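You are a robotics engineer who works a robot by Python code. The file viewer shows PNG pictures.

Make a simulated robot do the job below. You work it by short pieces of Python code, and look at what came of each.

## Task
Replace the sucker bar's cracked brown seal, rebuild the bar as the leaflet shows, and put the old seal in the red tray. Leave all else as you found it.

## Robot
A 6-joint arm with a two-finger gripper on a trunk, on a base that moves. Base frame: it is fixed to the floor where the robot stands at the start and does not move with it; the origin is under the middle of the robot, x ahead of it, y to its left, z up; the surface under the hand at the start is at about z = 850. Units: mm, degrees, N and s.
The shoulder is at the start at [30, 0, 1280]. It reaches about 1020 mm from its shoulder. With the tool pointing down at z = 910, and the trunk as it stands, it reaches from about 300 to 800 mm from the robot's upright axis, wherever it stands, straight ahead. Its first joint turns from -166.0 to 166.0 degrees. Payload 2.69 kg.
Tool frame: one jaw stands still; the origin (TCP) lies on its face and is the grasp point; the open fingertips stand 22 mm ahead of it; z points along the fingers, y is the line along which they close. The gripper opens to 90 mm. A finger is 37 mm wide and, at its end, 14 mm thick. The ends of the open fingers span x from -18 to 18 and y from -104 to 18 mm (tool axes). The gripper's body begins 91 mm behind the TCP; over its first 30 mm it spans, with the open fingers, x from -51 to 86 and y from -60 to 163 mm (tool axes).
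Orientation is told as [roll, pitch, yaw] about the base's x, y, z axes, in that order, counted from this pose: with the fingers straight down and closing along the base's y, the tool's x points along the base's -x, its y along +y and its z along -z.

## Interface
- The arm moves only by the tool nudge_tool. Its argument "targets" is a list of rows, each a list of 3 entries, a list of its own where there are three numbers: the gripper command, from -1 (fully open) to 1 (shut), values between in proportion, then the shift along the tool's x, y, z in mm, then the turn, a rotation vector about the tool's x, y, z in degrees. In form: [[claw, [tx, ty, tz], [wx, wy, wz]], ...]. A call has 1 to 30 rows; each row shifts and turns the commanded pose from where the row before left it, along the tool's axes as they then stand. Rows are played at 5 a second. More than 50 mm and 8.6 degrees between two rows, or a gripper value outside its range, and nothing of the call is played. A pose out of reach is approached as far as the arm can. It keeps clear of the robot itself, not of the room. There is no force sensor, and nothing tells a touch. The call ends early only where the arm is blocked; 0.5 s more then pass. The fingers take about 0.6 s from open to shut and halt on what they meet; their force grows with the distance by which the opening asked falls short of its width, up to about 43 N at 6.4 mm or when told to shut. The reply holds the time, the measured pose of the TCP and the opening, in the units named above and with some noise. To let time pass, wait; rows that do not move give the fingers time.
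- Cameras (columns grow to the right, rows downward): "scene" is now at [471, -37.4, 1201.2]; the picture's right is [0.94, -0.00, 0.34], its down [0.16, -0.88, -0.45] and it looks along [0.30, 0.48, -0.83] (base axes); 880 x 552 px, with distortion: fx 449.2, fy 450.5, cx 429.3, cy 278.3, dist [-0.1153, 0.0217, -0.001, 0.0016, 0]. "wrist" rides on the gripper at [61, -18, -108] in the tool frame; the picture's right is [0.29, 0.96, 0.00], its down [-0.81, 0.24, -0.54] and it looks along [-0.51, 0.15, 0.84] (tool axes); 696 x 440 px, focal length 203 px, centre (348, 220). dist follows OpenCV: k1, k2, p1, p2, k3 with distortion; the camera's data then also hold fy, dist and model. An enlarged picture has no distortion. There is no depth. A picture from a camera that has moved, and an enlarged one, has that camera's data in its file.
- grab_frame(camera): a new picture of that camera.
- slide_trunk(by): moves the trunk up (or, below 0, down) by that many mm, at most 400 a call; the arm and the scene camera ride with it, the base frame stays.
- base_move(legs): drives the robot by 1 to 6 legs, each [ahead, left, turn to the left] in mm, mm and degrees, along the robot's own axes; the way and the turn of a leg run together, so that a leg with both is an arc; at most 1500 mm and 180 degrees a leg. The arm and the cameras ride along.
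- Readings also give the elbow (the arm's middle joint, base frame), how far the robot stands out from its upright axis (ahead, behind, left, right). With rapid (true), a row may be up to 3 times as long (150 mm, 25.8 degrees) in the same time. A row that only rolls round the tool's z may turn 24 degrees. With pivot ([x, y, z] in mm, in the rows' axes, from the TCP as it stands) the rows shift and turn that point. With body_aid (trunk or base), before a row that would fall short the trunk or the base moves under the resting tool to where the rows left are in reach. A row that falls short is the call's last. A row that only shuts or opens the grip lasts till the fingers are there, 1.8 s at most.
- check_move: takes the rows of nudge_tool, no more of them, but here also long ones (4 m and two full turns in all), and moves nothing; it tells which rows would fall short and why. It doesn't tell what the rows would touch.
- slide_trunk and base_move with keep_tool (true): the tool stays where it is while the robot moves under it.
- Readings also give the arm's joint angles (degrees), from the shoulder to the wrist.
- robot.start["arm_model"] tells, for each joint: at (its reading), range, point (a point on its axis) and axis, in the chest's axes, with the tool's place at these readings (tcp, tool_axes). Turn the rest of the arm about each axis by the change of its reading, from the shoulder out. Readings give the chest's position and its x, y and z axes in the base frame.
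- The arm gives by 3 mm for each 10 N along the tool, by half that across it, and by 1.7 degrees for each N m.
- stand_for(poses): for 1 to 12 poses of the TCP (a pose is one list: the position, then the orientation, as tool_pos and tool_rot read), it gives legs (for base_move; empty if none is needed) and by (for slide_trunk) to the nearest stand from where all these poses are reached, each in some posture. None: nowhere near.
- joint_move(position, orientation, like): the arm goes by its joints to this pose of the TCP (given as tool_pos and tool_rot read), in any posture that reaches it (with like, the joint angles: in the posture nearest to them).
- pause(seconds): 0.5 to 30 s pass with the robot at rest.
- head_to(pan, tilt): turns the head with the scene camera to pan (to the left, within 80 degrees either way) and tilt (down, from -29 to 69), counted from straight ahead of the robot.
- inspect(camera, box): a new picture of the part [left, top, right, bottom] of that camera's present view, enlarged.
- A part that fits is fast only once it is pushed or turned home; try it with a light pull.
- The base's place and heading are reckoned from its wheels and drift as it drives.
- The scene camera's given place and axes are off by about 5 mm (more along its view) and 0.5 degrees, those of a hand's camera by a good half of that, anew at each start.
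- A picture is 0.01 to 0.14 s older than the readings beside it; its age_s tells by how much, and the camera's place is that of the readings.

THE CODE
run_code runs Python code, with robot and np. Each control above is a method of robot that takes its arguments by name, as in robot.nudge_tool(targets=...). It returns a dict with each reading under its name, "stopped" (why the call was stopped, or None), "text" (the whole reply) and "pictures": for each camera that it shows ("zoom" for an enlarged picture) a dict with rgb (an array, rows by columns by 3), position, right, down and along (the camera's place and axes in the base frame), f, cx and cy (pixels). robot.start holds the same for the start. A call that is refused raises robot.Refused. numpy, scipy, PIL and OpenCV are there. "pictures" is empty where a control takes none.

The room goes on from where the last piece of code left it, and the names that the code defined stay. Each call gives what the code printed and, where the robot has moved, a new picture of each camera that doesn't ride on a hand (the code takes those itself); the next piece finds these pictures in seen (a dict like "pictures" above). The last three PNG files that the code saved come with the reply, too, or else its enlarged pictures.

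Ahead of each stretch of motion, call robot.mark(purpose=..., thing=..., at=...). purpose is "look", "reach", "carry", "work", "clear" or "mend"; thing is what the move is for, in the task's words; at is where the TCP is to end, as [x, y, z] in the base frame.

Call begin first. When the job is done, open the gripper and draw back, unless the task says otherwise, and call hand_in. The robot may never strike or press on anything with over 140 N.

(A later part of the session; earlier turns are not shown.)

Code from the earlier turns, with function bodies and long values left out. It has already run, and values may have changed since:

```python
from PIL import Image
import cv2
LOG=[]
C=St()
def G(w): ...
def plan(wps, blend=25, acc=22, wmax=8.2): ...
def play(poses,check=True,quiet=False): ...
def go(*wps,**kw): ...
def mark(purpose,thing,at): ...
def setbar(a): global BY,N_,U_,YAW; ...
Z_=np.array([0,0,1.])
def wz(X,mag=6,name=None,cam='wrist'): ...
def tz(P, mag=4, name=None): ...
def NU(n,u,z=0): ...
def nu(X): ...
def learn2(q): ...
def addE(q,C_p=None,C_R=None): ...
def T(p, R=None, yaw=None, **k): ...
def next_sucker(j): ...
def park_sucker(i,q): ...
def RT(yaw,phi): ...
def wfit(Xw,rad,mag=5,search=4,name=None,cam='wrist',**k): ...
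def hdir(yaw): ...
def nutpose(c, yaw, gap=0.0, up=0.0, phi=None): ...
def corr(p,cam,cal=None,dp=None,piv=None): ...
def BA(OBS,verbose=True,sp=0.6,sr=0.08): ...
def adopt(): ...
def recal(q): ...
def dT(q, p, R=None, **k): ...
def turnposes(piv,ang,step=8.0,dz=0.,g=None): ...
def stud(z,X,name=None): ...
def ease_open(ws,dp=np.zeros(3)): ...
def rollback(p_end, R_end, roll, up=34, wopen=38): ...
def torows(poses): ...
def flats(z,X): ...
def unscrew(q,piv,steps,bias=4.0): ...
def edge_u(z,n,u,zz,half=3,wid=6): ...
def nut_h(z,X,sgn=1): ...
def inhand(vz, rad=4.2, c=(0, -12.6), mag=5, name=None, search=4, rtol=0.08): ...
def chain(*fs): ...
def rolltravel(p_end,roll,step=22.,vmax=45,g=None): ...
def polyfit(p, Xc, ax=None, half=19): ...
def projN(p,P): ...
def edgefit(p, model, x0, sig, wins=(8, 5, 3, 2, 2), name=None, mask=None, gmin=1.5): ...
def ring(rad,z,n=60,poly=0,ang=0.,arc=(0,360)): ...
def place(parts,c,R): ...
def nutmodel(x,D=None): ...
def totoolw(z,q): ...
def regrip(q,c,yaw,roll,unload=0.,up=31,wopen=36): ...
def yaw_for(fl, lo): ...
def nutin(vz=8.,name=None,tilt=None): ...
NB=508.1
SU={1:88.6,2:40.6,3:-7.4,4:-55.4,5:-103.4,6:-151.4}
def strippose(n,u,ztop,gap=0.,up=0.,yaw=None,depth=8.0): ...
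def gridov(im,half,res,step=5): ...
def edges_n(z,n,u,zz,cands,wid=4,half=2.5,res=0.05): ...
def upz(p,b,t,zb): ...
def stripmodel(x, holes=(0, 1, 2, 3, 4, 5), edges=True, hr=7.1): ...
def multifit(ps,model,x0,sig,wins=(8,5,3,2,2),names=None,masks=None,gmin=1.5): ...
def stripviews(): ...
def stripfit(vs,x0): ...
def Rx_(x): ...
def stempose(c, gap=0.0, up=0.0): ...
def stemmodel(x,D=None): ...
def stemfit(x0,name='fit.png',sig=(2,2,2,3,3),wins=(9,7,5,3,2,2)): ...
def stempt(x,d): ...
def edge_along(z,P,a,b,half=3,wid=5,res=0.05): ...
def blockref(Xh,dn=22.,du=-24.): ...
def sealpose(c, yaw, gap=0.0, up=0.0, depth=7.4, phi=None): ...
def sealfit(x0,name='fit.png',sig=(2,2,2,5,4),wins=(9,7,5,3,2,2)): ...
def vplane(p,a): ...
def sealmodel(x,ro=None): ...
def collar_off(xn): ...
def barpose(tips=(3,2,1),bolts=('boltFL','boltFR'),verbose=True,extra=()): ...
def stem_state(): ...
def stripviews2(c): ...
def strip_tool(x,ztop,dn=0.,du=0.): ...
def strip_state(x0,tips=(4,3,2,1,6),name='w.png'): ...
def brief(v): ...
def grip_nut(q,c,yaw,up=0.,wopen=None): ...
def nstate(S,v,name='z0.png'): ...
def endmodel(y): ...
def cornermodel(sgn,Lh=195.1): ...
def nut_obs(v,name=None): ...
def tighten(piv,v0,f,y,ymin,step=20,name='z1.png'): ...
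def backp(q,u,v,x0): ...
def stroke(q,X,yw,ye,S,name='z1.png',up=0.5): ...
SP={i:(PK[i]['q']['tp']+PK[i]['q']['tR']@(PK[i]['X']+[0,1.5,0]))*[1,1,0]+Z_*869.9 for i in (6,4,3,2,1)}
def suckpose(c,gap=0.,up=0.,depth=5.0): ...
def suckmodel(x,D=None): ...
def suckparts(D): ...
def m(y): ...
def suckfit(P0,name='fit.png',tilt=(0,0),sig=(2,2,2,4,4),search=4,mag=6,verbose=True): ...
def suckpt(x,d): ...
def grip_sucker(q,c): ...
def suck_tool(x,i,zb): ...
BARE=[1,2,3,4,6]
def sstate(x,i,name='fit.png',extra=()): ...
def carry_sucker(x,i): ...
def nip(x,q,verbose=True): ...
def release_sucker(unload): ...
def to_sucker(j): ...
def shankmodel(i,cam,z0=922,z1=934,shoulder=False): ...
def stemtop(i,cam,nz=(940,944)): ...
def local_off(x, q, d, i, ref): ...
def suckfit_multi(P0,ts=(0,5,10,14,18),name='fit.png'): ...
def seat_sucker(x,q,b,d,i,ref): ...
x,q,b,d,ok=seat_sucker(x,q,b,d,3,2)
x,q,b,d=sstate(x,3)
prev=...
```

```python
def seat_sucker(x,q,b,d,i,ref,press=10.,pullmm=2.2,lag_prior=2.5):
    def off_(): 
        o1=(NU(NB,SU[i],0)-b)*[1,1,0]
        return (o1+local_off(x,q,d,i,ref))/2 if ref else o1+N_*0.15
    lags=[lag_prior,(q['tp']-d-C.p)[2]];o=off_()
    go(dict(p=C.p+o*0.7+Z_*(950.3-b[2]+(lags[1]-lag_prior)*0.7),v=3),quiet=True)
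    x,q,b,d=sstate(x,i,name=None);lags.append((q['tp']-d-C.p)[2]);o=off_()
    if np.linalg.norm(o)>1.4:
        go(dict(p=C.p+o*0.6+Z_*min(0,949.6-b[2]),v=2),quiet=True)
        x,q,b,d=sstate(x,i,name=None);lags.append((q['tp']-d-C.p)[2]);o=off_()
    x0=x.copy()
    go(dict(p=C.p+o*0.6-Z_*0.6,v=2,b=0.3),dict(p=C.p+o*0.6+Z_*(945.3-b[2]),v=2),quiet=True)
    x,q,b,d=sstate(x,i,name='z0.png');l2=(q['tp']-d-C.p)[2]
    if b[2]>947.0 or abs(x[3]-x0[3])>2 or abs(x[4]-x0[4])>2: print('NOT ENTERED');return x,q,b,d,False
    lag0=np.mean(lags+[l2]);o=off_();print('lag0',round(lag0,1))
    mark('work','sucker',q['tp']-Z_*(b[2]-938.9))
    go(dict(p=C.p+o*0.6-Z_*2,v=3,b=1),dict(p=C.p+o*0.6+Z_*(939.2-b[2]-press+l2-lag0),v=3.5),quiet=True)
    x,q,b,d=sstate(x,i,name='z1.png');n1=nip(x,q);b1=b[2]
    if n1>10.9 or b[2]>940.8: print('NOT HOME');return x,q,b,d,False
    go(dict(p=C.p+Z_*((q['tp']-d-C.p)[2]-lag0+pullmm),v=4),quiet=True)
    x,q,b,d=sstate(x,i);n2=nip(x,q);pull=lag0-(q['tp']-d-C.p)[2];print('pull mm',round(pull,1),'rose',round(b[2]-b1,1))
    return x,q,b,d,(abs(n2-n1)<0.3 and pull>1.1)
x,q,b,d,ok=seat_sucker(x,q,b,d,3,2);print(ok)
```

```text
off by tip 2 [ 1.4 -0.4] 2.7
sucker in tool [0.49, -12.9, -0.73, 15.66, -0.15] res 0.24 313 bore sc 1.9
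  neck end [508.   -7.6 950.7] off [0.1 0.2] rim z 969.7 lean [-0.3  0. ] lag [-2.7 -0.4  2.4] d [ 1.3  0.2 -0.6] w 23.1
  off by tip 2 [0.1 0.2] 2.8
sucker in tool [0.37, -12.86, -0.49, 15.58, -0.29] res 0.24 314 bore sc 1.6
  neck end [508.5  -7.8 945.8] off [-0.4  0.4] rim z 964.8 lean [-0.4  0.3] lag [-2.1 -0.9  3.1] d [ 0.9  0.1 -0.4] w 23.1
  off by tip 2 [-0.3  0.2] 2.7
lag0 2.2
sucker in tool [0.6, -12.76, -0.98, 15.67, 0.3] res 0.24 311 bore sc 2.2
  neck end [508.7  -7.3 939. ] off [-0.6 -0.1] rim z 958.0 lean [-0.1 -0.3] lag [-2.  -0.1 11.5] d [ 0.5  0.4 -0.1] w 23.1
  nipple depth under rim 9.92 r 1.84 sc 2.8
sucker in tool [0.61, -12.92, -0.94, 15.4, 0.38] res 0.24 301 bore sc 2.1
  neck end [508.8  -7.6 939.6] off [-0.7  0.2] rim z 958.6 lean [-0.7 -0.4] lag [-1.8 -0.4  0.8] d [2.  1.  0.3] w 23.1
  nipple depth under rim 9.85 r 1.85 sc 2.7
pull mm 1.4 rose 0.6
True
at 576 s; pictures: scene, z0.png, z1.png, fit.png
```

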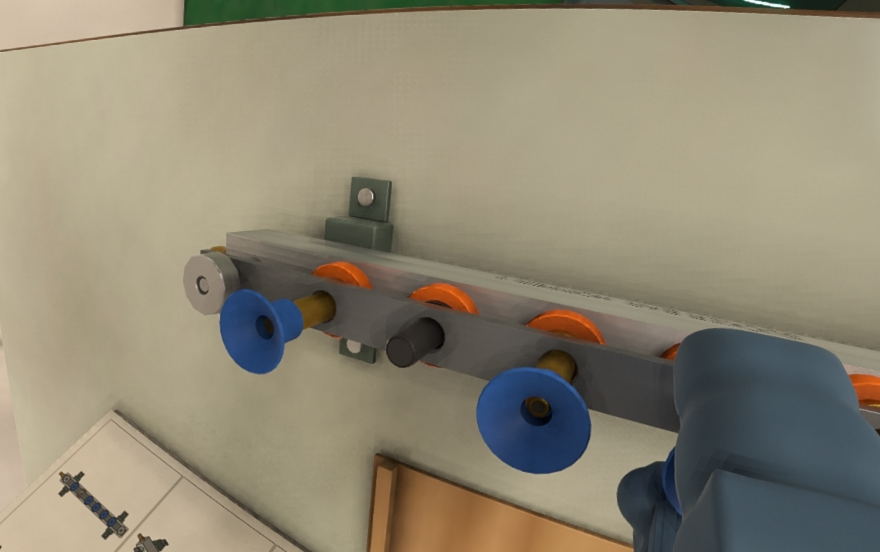

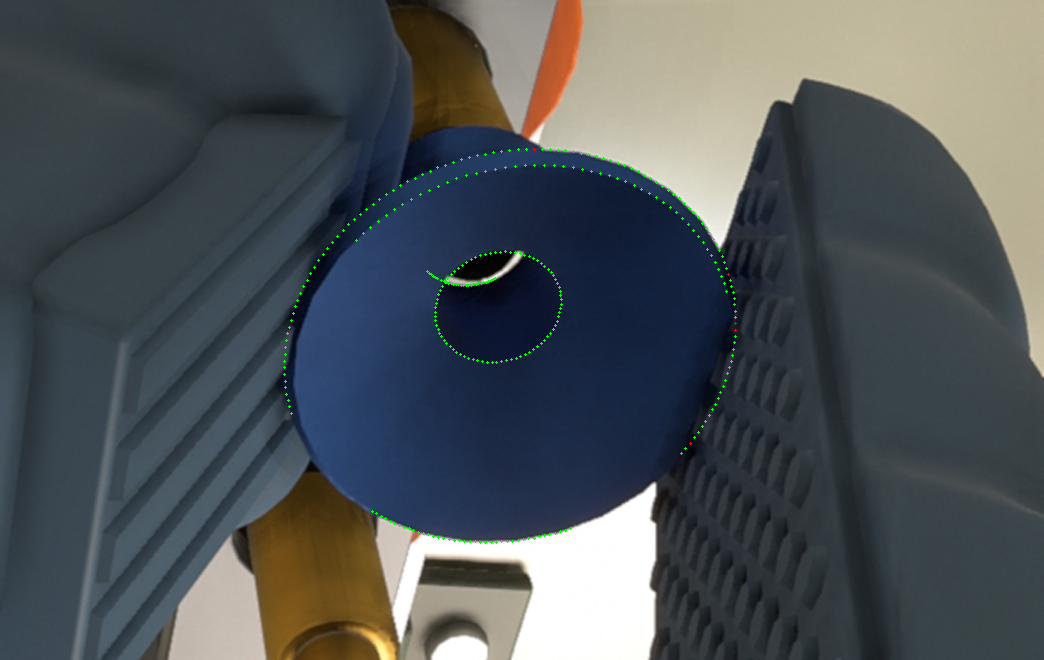

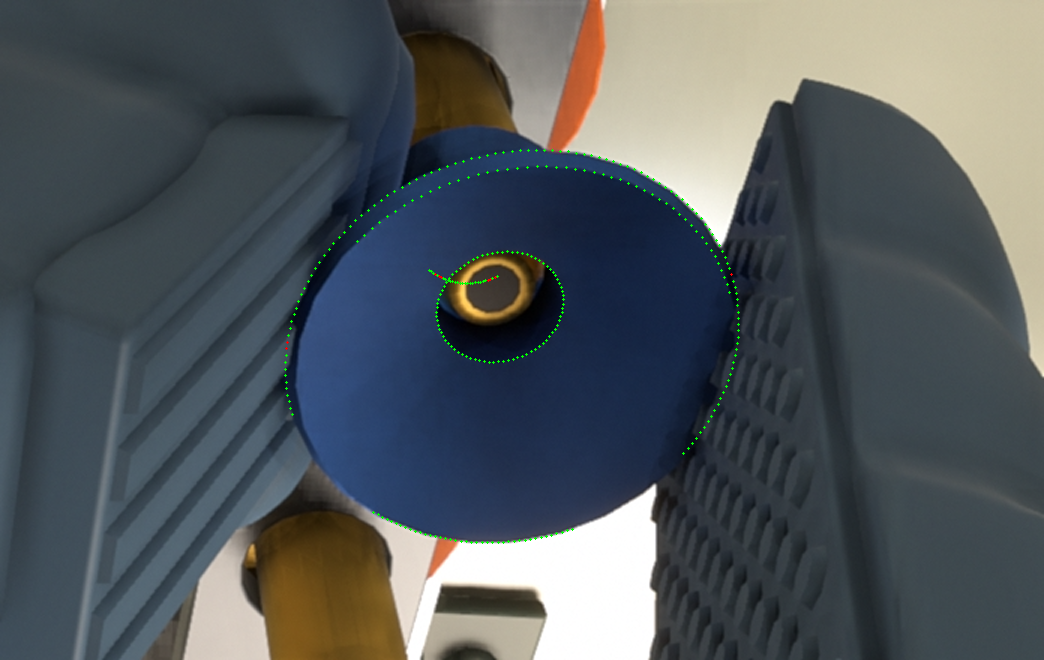

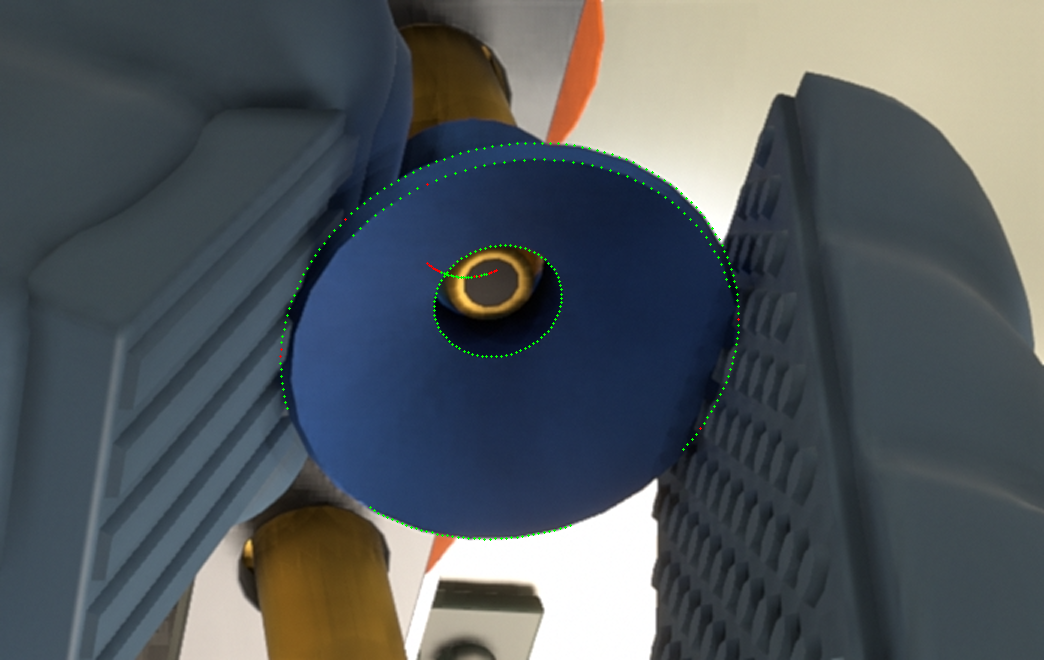

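```python
RS=RT(YAW,-9)
def suckpose(c,gap=0.,up=0.,depth=3.2): return c-RS@[0,-14.8,depth]-N_*gap+Z_*up
def to_sucker(j):
    p0=C.p.copy();ph=suckpose(SP[j],gap=5,up=24);v=(p0-ph)*[1,1,0];v/=np.linalg.norm(v)
    ps=plan([dict(p=p0-N_*3.5+Z_*2,w=38,v=5,b=2),dict(p=p0-N_*3.5+Z_*48,w=43,v=24,b=16),T(ph+v*75+Z_*72,R=RS,v=46,b=50),T(ph+Z_*32,R=RS,v=36,b=20),T(ph,R=RS,v=20)])
    print([np.round(nu(p[0]+p[1]@[0,0,22])).tolist() for p in ps])
    mark('reach','sucker',suckpose(SP[j]));play(ps)
    q=tz([0,-20,30],4);P0=q['tR'].T@(SP[j]-q['tp'])
    x,q=suckfit(P0,name='h.png',search=6,sig=(2,2,2,1,1),tilt=(9,0));addE(q)
    r=q['tR']@(x[:3]-q['position']);o=q['tp']+q['tR']@q['position'];c=q['tp']+q['tR']@x[:3];c2=o+r*(869.9-o[2])/r[2]
    print('parked sucker',nu(c),'by plane',nu(c2),'tool err',nu(q['tp']-ph));return q,(c+c2)/2
def grip_sucker(q,c):
    pg=suckpose(c,gap=0.8);pa=suckpose(c,gap=3.2)
    mark('reach','sucker',pg)
    go(dT(q,pa,RS,w=40,v=11,b=2),dT(q,pg,RS,w=36,v=3),quiet=True)
    x,q=suckfit([0,-15.6,3.2],name=None,tilt=(9,0))
    sh=N_*np.clip(-13.6-x[1],0,4)-Z_*np.clip(x[2]-3.5,0,3)*(x[2]>4.5)
    play([(C.p+sh*0.5,C.R,G(32)),(C.p+sh,C.R,G(27)),(C.p+sh,C.R,1.0),(C.p+sh,C.R,1.0)],check=False)
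    return suckfit_multi([x[0],-13.4,x[2]],ts=(5,10,15))
release_sucker(1.7);BARE.remove(3)
q,c=to_sucker(2)
```

```text
[[489.0, -6.0, 941.0], [489.0, -6.0, 960.0], [492.0, -3.0, 982.0], [517.0, 23.0, 980.0], [548.0, 55.0, 975.0], [579.0, 87.0, 969.0], [610.0, 119.0, 963.0], [641.0, 151.0, 957.0], [672.0, 183.0, 951.0], [698.0, 210.0, 940.0], [720.0, 233.0, 925.0], [738.0, 252.0, 908.0], [741.0, 256.0, 890.0], [741.0, 256.0, 876.0]]
t=580.3 pos=[597.9 512.3 898. ] rot=[9.1, 0.0, 111.9] w=42.6 dpos=[ 0.8 -0.7 -0.1] drot=[-0.15, 0.41, -0.03] j=[-42.2, 45.2, 0.0, 83.0, 3.6, 60.2, -71.4] stop=None
sucker in tool [-0.29, -23.21, 25.95, 9.13, -0.0] res 0.12 320 bore sc 2.3
parked sucker [763.6 254.4 870.4] by plane [763.5 254.6 869.9] tool err [ 0.1 -1.6  0.3]
at 580 s; pictures: scene, h.png
```

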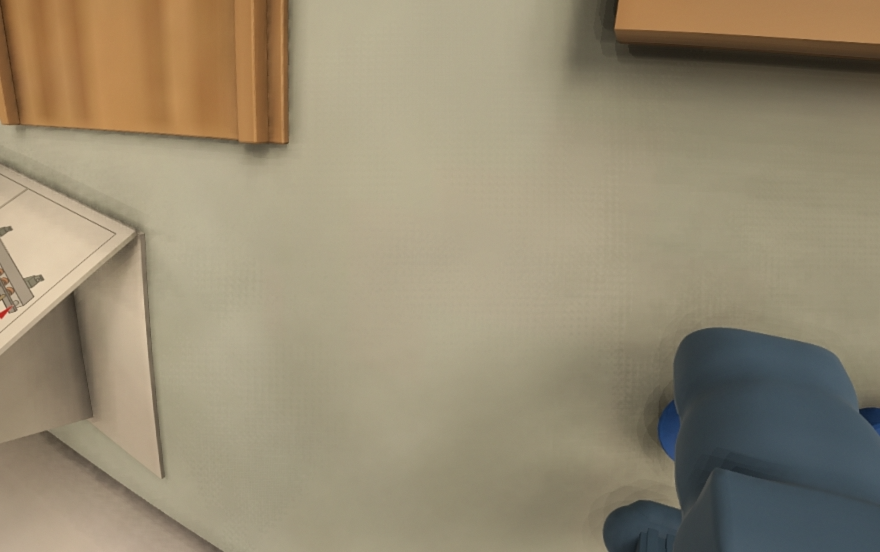

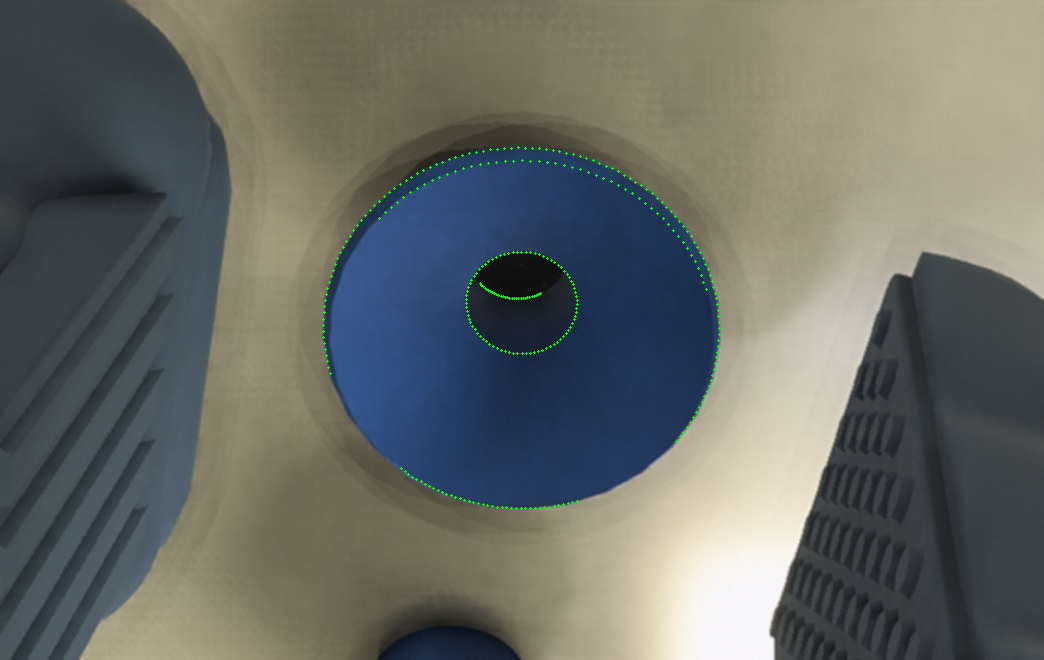

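```python
x,q=grip_sucker(q,c)
assert abs(x[1]+13.3)<1.2 and -3<x[2]<7 and 0<x[3]<19 and abs(x[4])<6
x,q,b,d=carry_sucker(x,2)
```

```text
sucker in tool [0.53, -15.2, 2.37, 8.92, 0.13] res 0.19 320 bore sc 2.2
t=583.0 pos=[602.7 514.6 873.9] rot=[8.9, 0.2, 111.5] w=23.4 dpos=[ 0.7 -0.8 -0.2] drot=[-0.28, 0.28, -0.21] j=[-42.2, 47.9, 0.0, 82.2, 3.6, 58.2, -71.1] stop=None
    0.21 [  0.3 -13.2   2.1   9.9   0. ] 313
    0.23 [  0.3 -13.2   2.1   9.9   0. ] 313
    0.23 [  0.3 -13.2   2.    9.9   0. ] 314
    0.23 [  0.3 -13.2   2.    9.9   0. ] 313
[[763.0, 256.0, 864.0], [762.0, 256.0, 885.0], [754.0, 248.0, 903.0], [729.0, 228.0, 915.0], [700.0, 203.0, 927.0], [671.0, 178.0, 939.0], [642.0, 153.0, 951.0], [612.0, 128.0, 963.0], [583.0, 102.0, 972.0], [557.0, 80.0, 975.0], [531.0, 58.0, 975.0], [515.0, 44.0, 973.0], [511.0, 40.0, 966.0], [510.0, 40.0, 957.0], [510.0, 40.0, 950.0]]
t=586.5 pos=[446.8 220.3 974. ] rot=[10.0, -0.2, 111.3] w=23.4 dpos=[-0.9 -0.6  1.1] drot=[0.03, 0.26, -0.48] j=[-23.1, 6.6, 0.0, 134.9, 0.5, 48.4, -88.3] stop=None
sucker in tool [0.17, -13.19, 2.28, 9.83, -0.17] res 0.24 312 bore sc 2.1
  neck end [508.2  39.7 951.1] off [-0.1  0.9] rim z 970.1 lean [-0.1  0.3] lag [-1.9 -0.   1.8] d [0.6 0.3 0.1] w 23.4
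at 587 s; pictures: scene, fit.png
```

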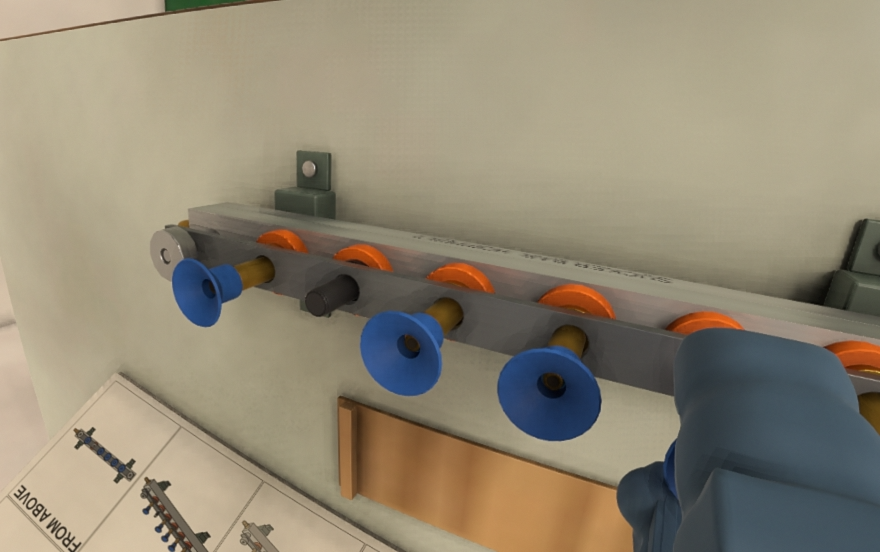

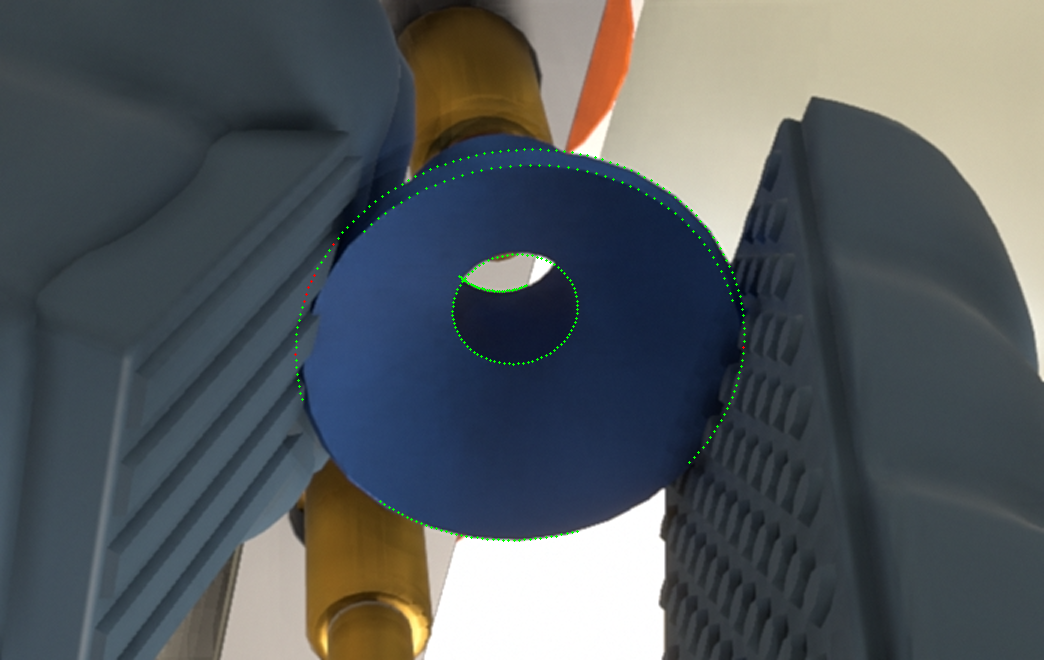

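```python
x,q,b,d,ok=seat_sucker(x,q,b,d,2,1,pullmm=2.3,lag_prior=2.2);print(ok)
```

```text
off by tip 1 [-0.1  0.9] 2.8
sucker in tool [0.16, -13.19, 2.28, 9.85, -0.18] res 0.25 313 bore sc 2.1
  neck end [508.3  40.3 950.3] off [-0.2  0.3] rim z 969.3 lean [-0.1  0.2] lag [-1.8 -0.   2.1] d [ 0.1 -0.1 -0.1] w 23.4
  off by tip 1 [-0.2  0.3] 2.8
sucker in tool [0.17, -13.19, 2.25, 9.84, -0.21] res 0.24 313 bore sc 2.0
  neck end [507.7  40.4 947.9] off [0.4 0.2] rim z 966.9 lean [-0.1  0.3] lag [-2.2 -0.1  4.6] d [ 0.6  0.1 -0. ] w 23.4
NOT ENTERED
False
at 588 s; pictures: scene, z0.png
```

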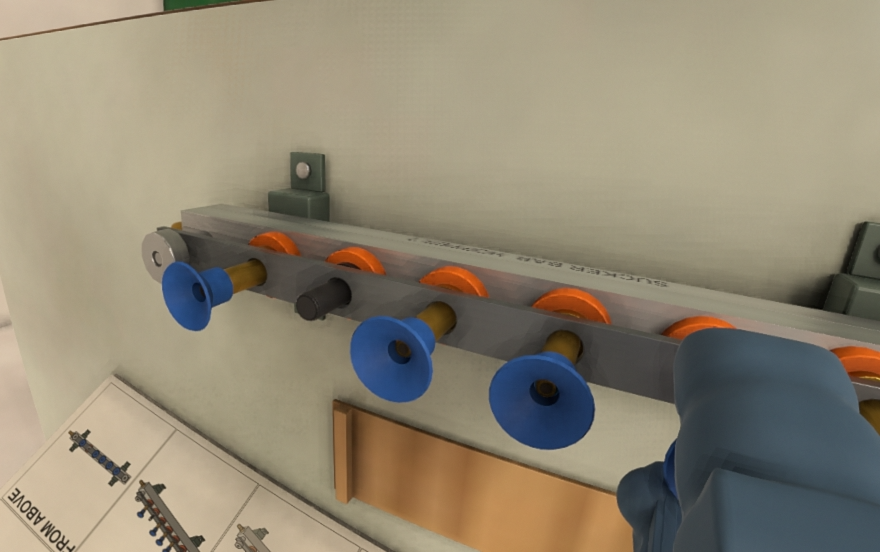

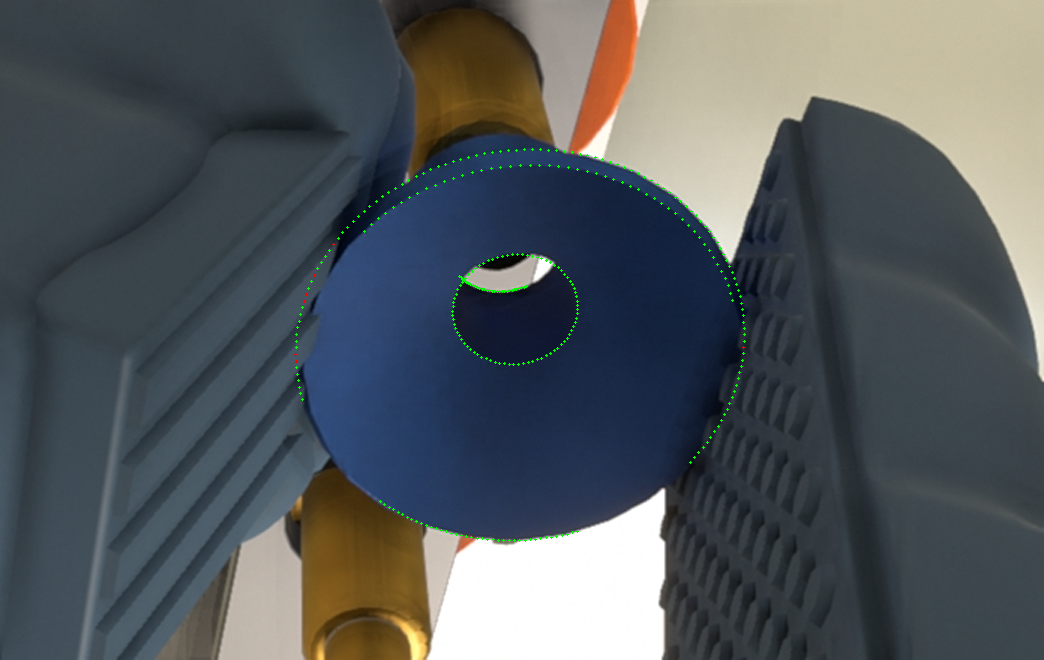

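```python
z=wz(NU(NB,SU[2],938),6)
def stemtop2(i,cam):
    def m(y):
        c=NU(NB,SU[i],0)+np.r_[y[:2],0];v=(cam-c)[:2];D=np.linalg.norm(v);v=v/D;s=np.array([-v[1],v[0]]);P=[];Tn=[]
        a=6/D;zs=np.arange(926,936,.3)
        for sg in(-1,1):
            e=c[:2]+6*(sg*s*np.sqrt(1-a*a)+v*a);P+=[np.r_[e,k] for k in zs];Tn+=[Z_]*len(zs)
        for t in np.radians(np.arange(-35,36,2)):
            e=v*np.cos(t)+s*np.sin(t);P.append(np.r_[c[:2]+3.6*e,938.9]);Tn.append(np.r_[-e[1],e[0],0])
        return np.array(P),np.array(Tn)
    return m
for i,nm in((1,'f1.png'),(2,'f2.png')):
    z=wz(NU(NB,SU[i],938),6)
    y,e,n=edgefit(z,stemtop2(i,z['position']),d[:2],[.7,.7],wins=(4,3,2,2),name=nm);print('stem',i,nu(np.r_[y,0]-d)[:2],e,n)
qq=tz(suckpt(x,12),6);Image.fromarray(cv2.resize(qq['rgb'][:330,170:520],None,fx=3,fy=3,interpolation=cv2.INTER_CUBIC)).save('z0.png')
```

```text
stem 1 [ 0.1 -0.2] 0.4719408702445031 104
stem 2 [ 0.2 -0.5] 0.49982743510103755 104
at 588 s; pictures: f1.png, f2.png, z0.png
```

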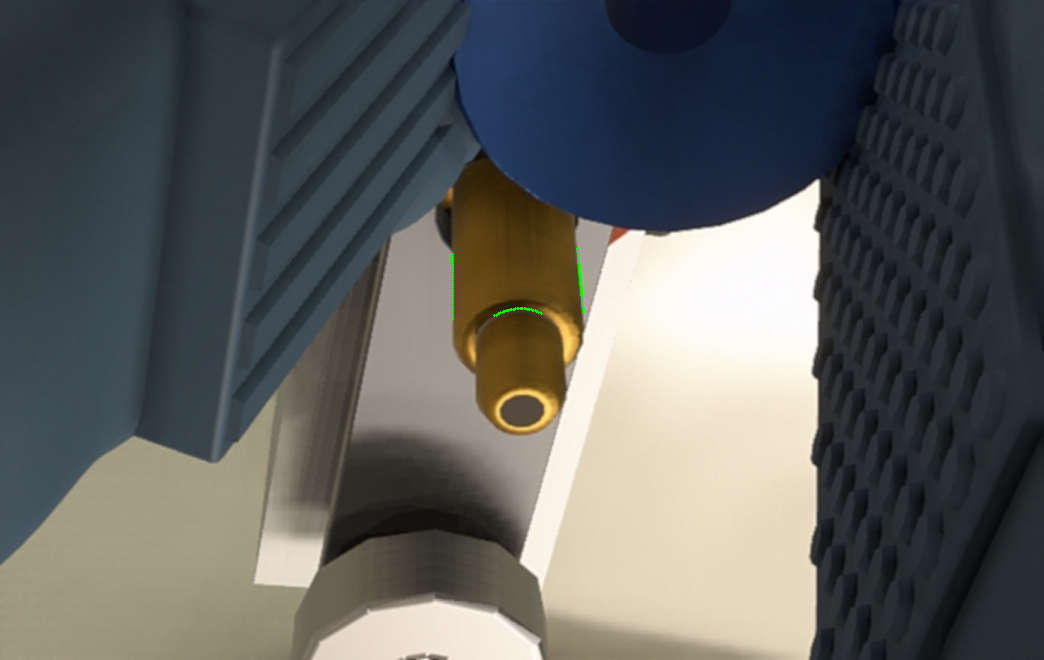

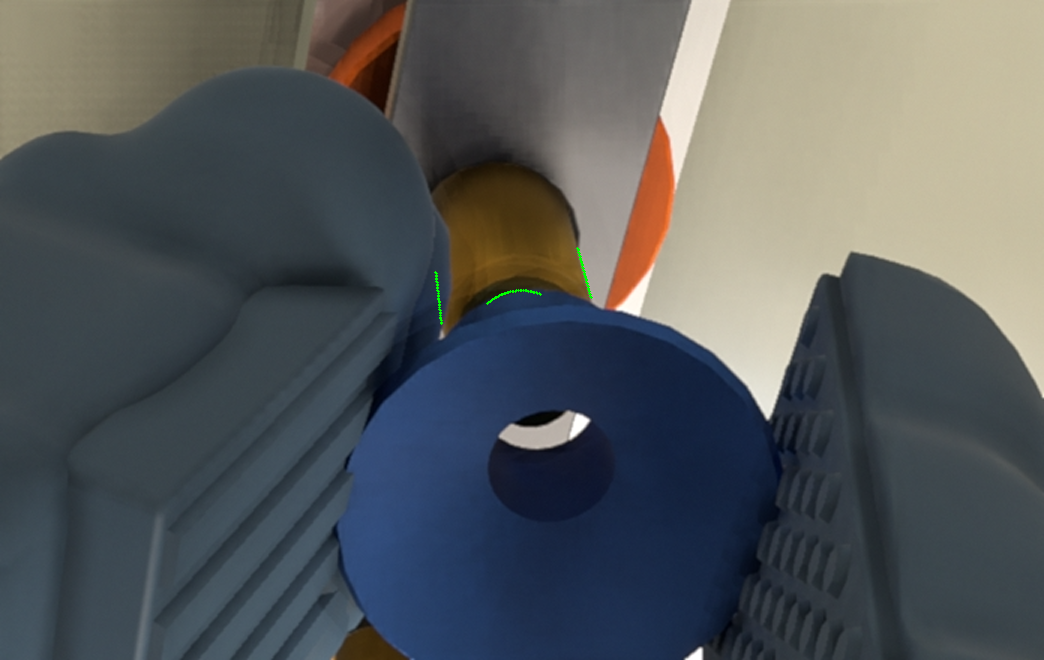

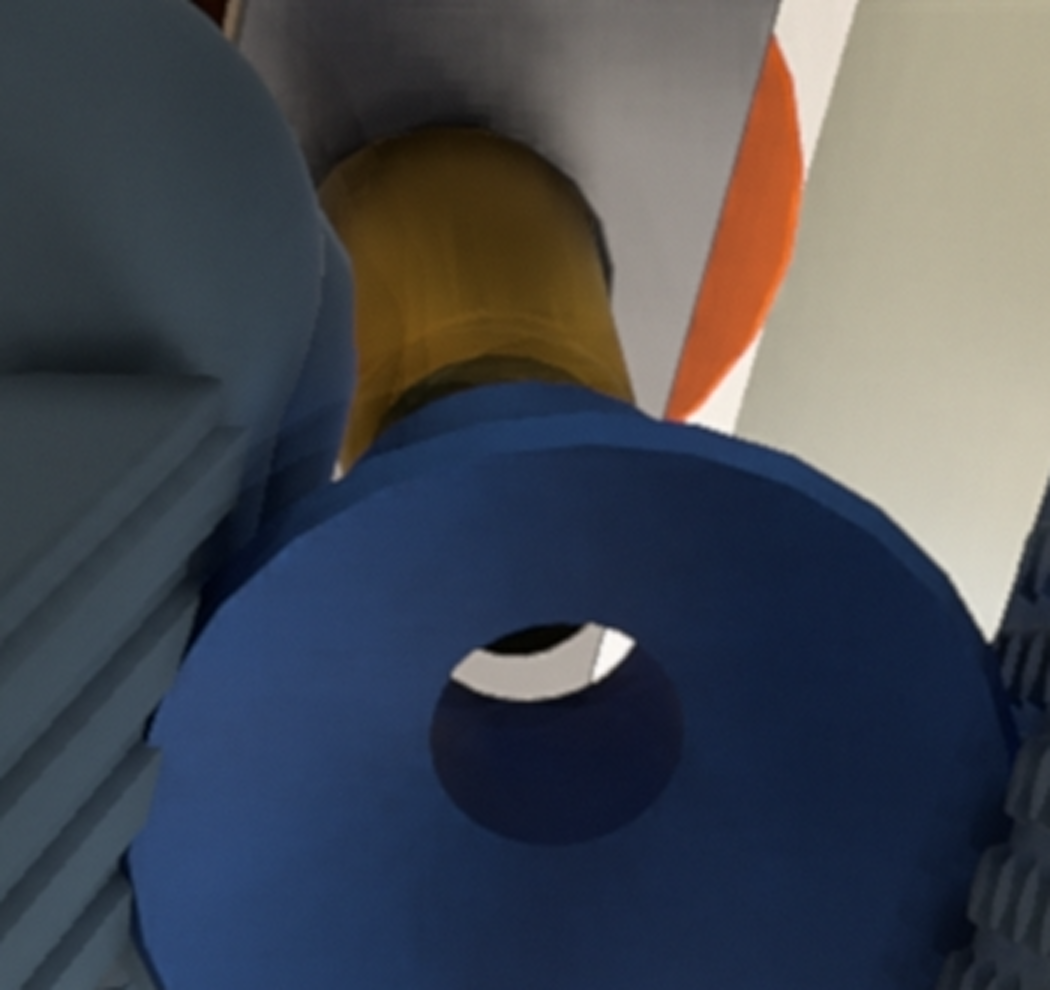

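```python
mark('carry','sucker',q['tp']-Z_*4)
go(dict(p=C.p+N_*0.55-U_*0.25-Z_*1.0,v=2),quiet=True)
x,q,b,d=sstate(x,2);o=local_off(x,q,d,2,1)
```

```text
sucker in tool [0.13, -13.17, 2.34, 9.88, -0.29] res 0.24 314 bore sc 2.0
  neck end [508.6  40.1 945.9] off [-0.5  0.5] rim z 964.9 lean [-0.2  0.5] lag [-1.9 -0.3  3.8] d [ 0.8 -0.3 -0.4] w 23.4
  off by tip 1 [-0.4  0.5] 2.7
at 588 s; pictures: scene, fit.png
```

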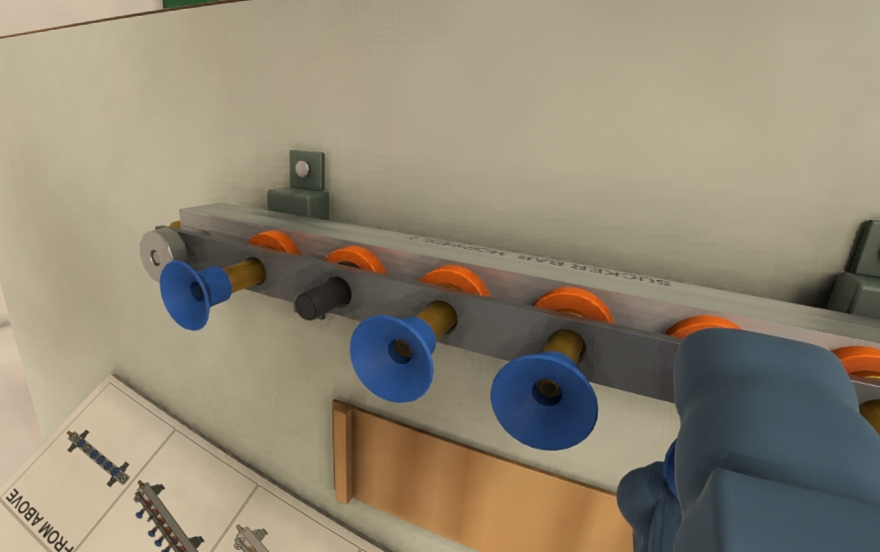

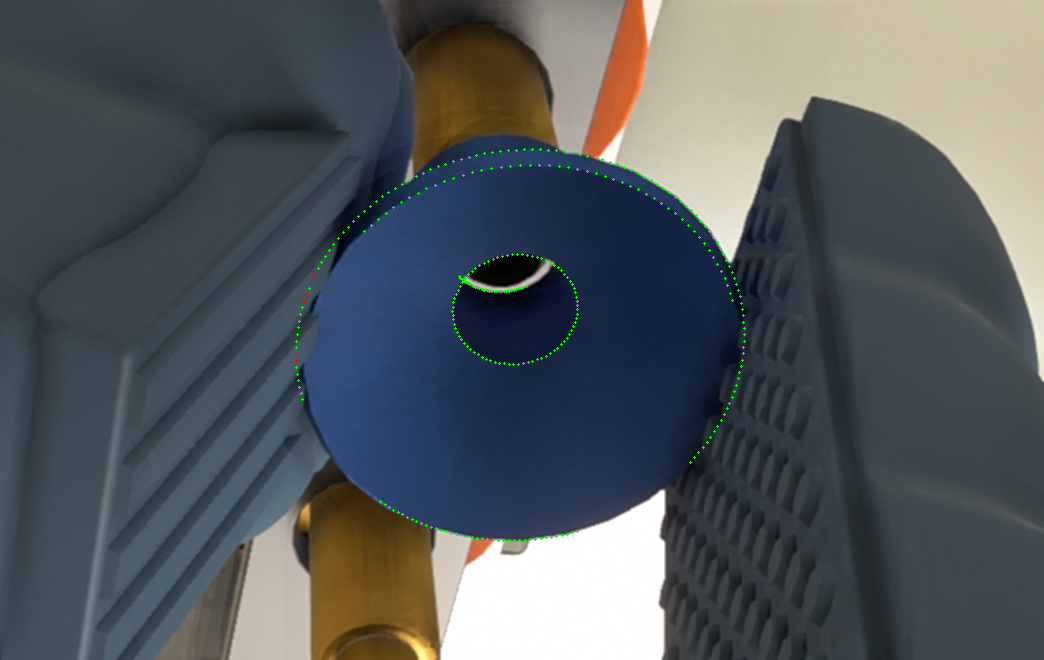

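```python
def press_pull(x,q,b,d,i,lag0,press=10.,pullmm=2.2):
    l2=(q['tp']-d-C.p)[2];o=(NU(NB,SU[i],0)-b)*[1,1,0]
    mark('work','sucker',q['tp']-Z_*(b[2]-938.9))
    go(dict(p=C.p+o*0.6-Z_*2,v=3,b=1),dict(p=C.p+o*0.6+Z_*(939.2-b[2]-press+l2-lag0),v=3.5),quiet=True)
    x,q,b,d=sstate(x,i,name='z1.png');n1=nip(x,q);b1=b[2]
    if n1>10.9 or b[2]>940.8: print('NOT HOME');return x,q,b,d,False
    go(dict(p=C.p+Z_*((q['tp']-d-C.p)[2]-lag0+pullmm),v=4),quiet=True)
    x,q,b,d=sstate(x,i);n2=nip(x,q);pull=lag0-(q['tp']-d-C.p)[2];print('pull mm',round(pull,1),'rose',round(b[2]-b1,1))
    return x,q,b,d,(abs(n2-n1)<0.3 and pull>1.1)
x,q,b,d,ok=press_pull(x,q,b,d,2,2.6,pullmm=2.3);print(ok)
```

```text
sucker in tool [0.14, -13.08, 2.32, 10.04, -0.21] res 0.22 300 bore sc 2.4
  neck end [508.2  41.4 938. ] off [-0.1 -0.8] rim z 957.0 lean [0.4 0.5] lag [-2.1  0.7 11.3] d [0.9 0.5 0.3] w 23.4
  nipple depth under rim 9.99 r 1.88 sc 2.7
sucker in tool [0.21, -13.17, 2.17, 9.87, -0.09] res 0.22 306 bore sc 2.5
  neck end [508.5  40.6 939.3] off [-0.4 -0. ] rim z 958.3 lean [-0.2  0.2] lag [-1.7  0.1  1.5] d [1.  0.6 0.3] w 23.4
  nipple depth under rim 10.00 r 1.88 sc 2.7
pull mm 1.1 rose 1.3
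False
at 590 s; pictures: scene, z1.png, fit.png
```

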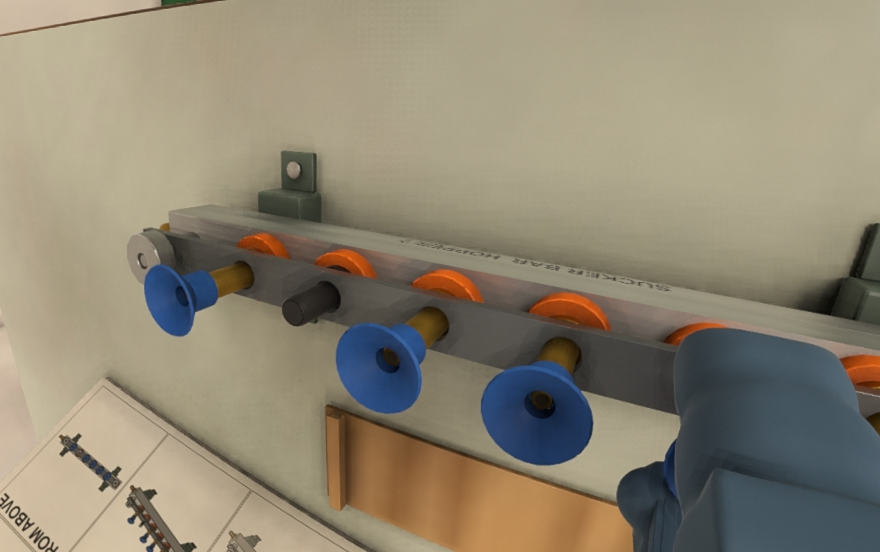

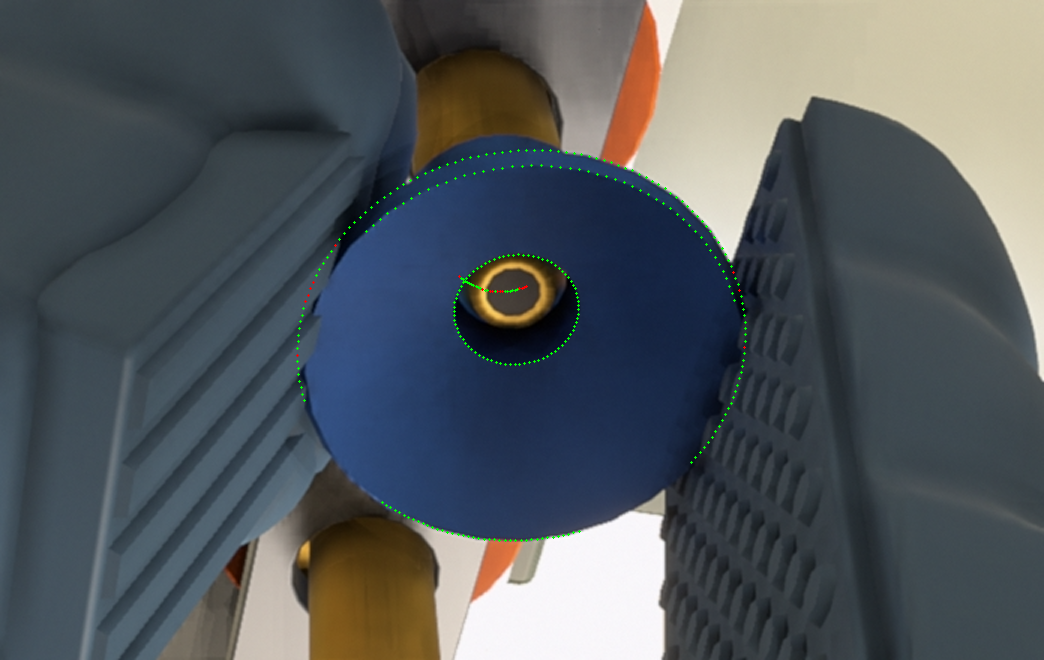

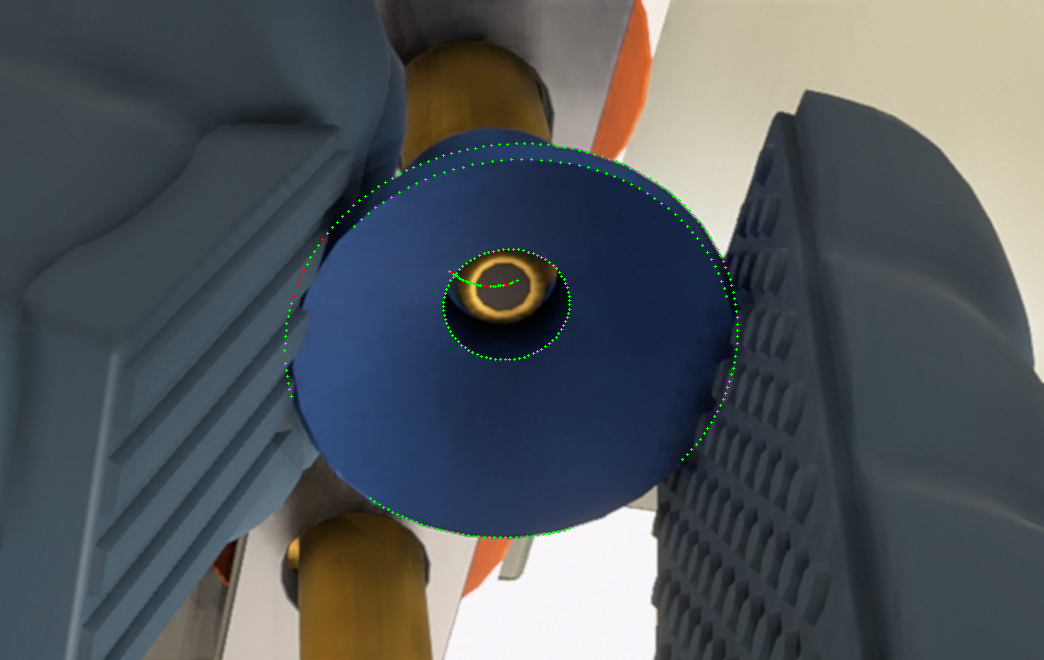

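```python
go(dict(p=C.p+Z_*0.8,v=2),quiet=True)
x,q,b,d=sstate(x,2);n2=nip(x,q)
```

```text
sucker in tool [0.14, -13.19, 2.32, 9.97, -0.24] res 0.24 308 bore sc 2.5
  neck end [508.4  40.8 939.2] off [-0.3 -0.2] rim z 958.2 lean [-0.1  0.3] lag [-1.8  0.2  0.8] d [1.  0.5 0.3] w 23.4
  nipple depth under rim 10.01 r 1.88 sc 2.8
at 591 s; pictures: scene, fit.png
```

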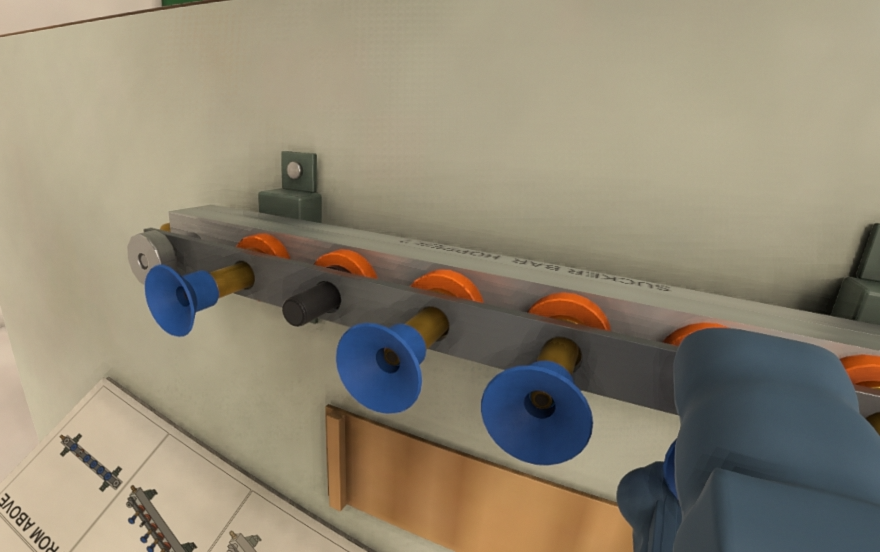

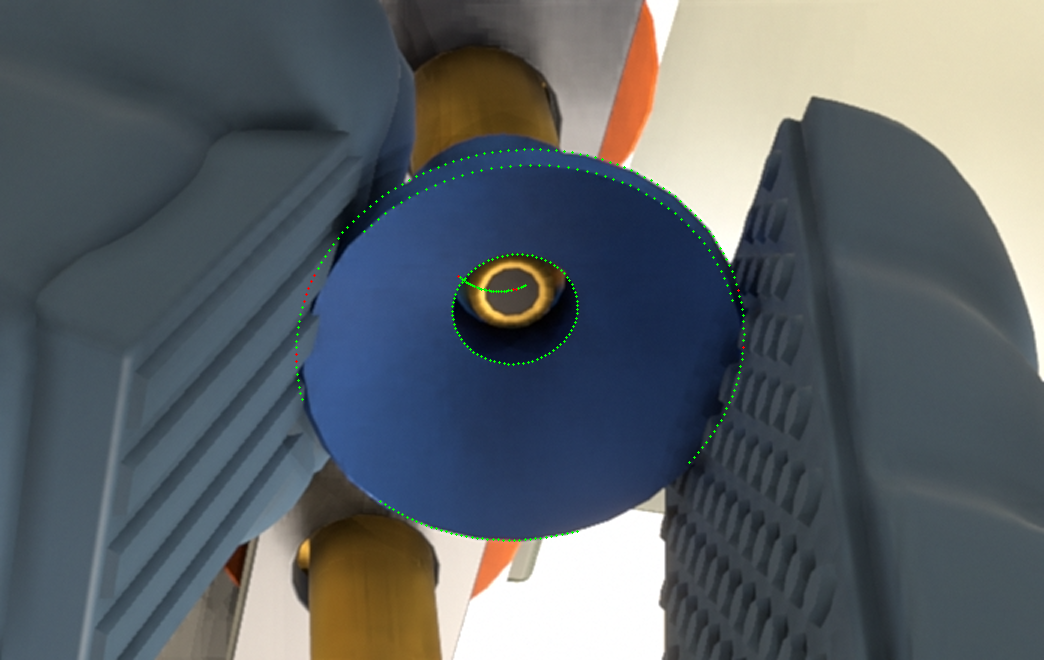

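```python
release_sucker(1.8)
q,c=to_sucker(1)
x,q=grip_sucker(q,c)
assert abs(x[1]+13.3)<1.2 and -3<x[2]<7 and 0<x[3]<19 and abs(x[4])<6
x,q,b,d=carry_sucker(x,1)
o=local_off(x,q,d,1,2)
Image.fromarray(robot.grab_frame(camera='wrist')['pictures']['wrist']['rgb']).resize((1392,880)).save('w.png')
```

```text
[[490.0, 41.0, 942.0], [490.0, 41.0, 961.0], [494.0, 44.0, 983.0], [518.0, 70.0, 981.0], [548.0, 102.0, 975.0], [579.0, 134.0, 969.0], [609.0, 166.0, 963.0], [640.0, 199.0, 957.0], [670.0, 231.0, 951.0], [695.0, 257.0, 939.0], [716.0, 281.0, 924.0], [734.0, 300.0, 908.0], [737.0, 303.0, 889.0], [737.0, 303.0, 876.0]]
t=595.0 pos=[576.9 554.4 897.1] rot=[9.1, 0.1, 111.6] w=42.3 dpos=[ 0.8 -1.  -0.8] drot=[-0.26, 0.47, -0.15] j=[-46.2, 47.3, 0.0, 79.3, 4.2, 61.6, -67.2] stop=None
sucker in tool [0.34, -23.45, 24.19, 9.03, -0.07] res 0.01 320 bore sc 2.3
parked sucker [760.5 303.4 870.2] by plane [760.5 303.5 869.9] tool err [ 0.2  2.3 -1.7]
sucker in tool [-0.29, -15.55, 3.91, 8.77, 0.01] res 0.2 320 bore sc 2.0
t=597.4 pos=[583.9 558.4 876.1] rot=[8.9, 0.2, 111.5] w=24.4 dpos=[1.8 1.  0.5] drot=[-0.36, 0.26, -0.42] j=[-46.0, 49.6, 0.0, 78.2, 4.0, 60.2, -67.4] stop=None
    0.22 [ -0.6 -13.2   3.8   9.2   0. ] 313
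    0.22 [ -0.6 -13.2   3.8   9.2  -0. ] 312
    0.22 [ -0.6 -13.2   3.8   9.2  -0. ] 312
    0.22 [ -0.6 -13.2   3.8   9.2   0. ] 313
[[760.0, 304.0, 864.0], [759.0, 303.0, 884.0], [751.0, 296.0, 903.0], [727.0, 275.0, 915.0], [698.0, 250.0, 927.0], [669.0, 226.0, 939.0], [640.0, 201.0, 951.0], [611.0, 176.0, 964.0], [582.0, 151.0, 973.0], [556.0, 128.0, 976.0], [531.0, 106.0, 976.0], [515.0, 93.0, 975.0], [510.0, 89.0, 968.0], [510.0, 88.0, 959.0], [510.0, 88.0, 951.0]]
t=600.9 pos=[428.5 265.9 979.5] rot=[9.5, 0.0, 111.5] w=24.4 dpos=[-1.   0.8  3.3] drot=[-0.16, 0.42, -0.46] j=[-31.0, 6.4, 0.0, 134.1, 2.1, 48.8, -81.7] stop=None
sucker in tool [-0.63, -13.24, 3.83, 9.25, -0.12] res 0.24 310 bore sc 2.2
  neck end [508.4  88.7 953.6] off [-0.3 -0.1] rim z 972.6 lean [-0.4  0.1] lag [-1.   0.4  2.4] d [ 0.5  0.4 -0.4] w 24.4
  off by tip 2 [0.4 0.2] 2.4
at 601 s; pictures: scene, h.png, fit.png, w.png
```

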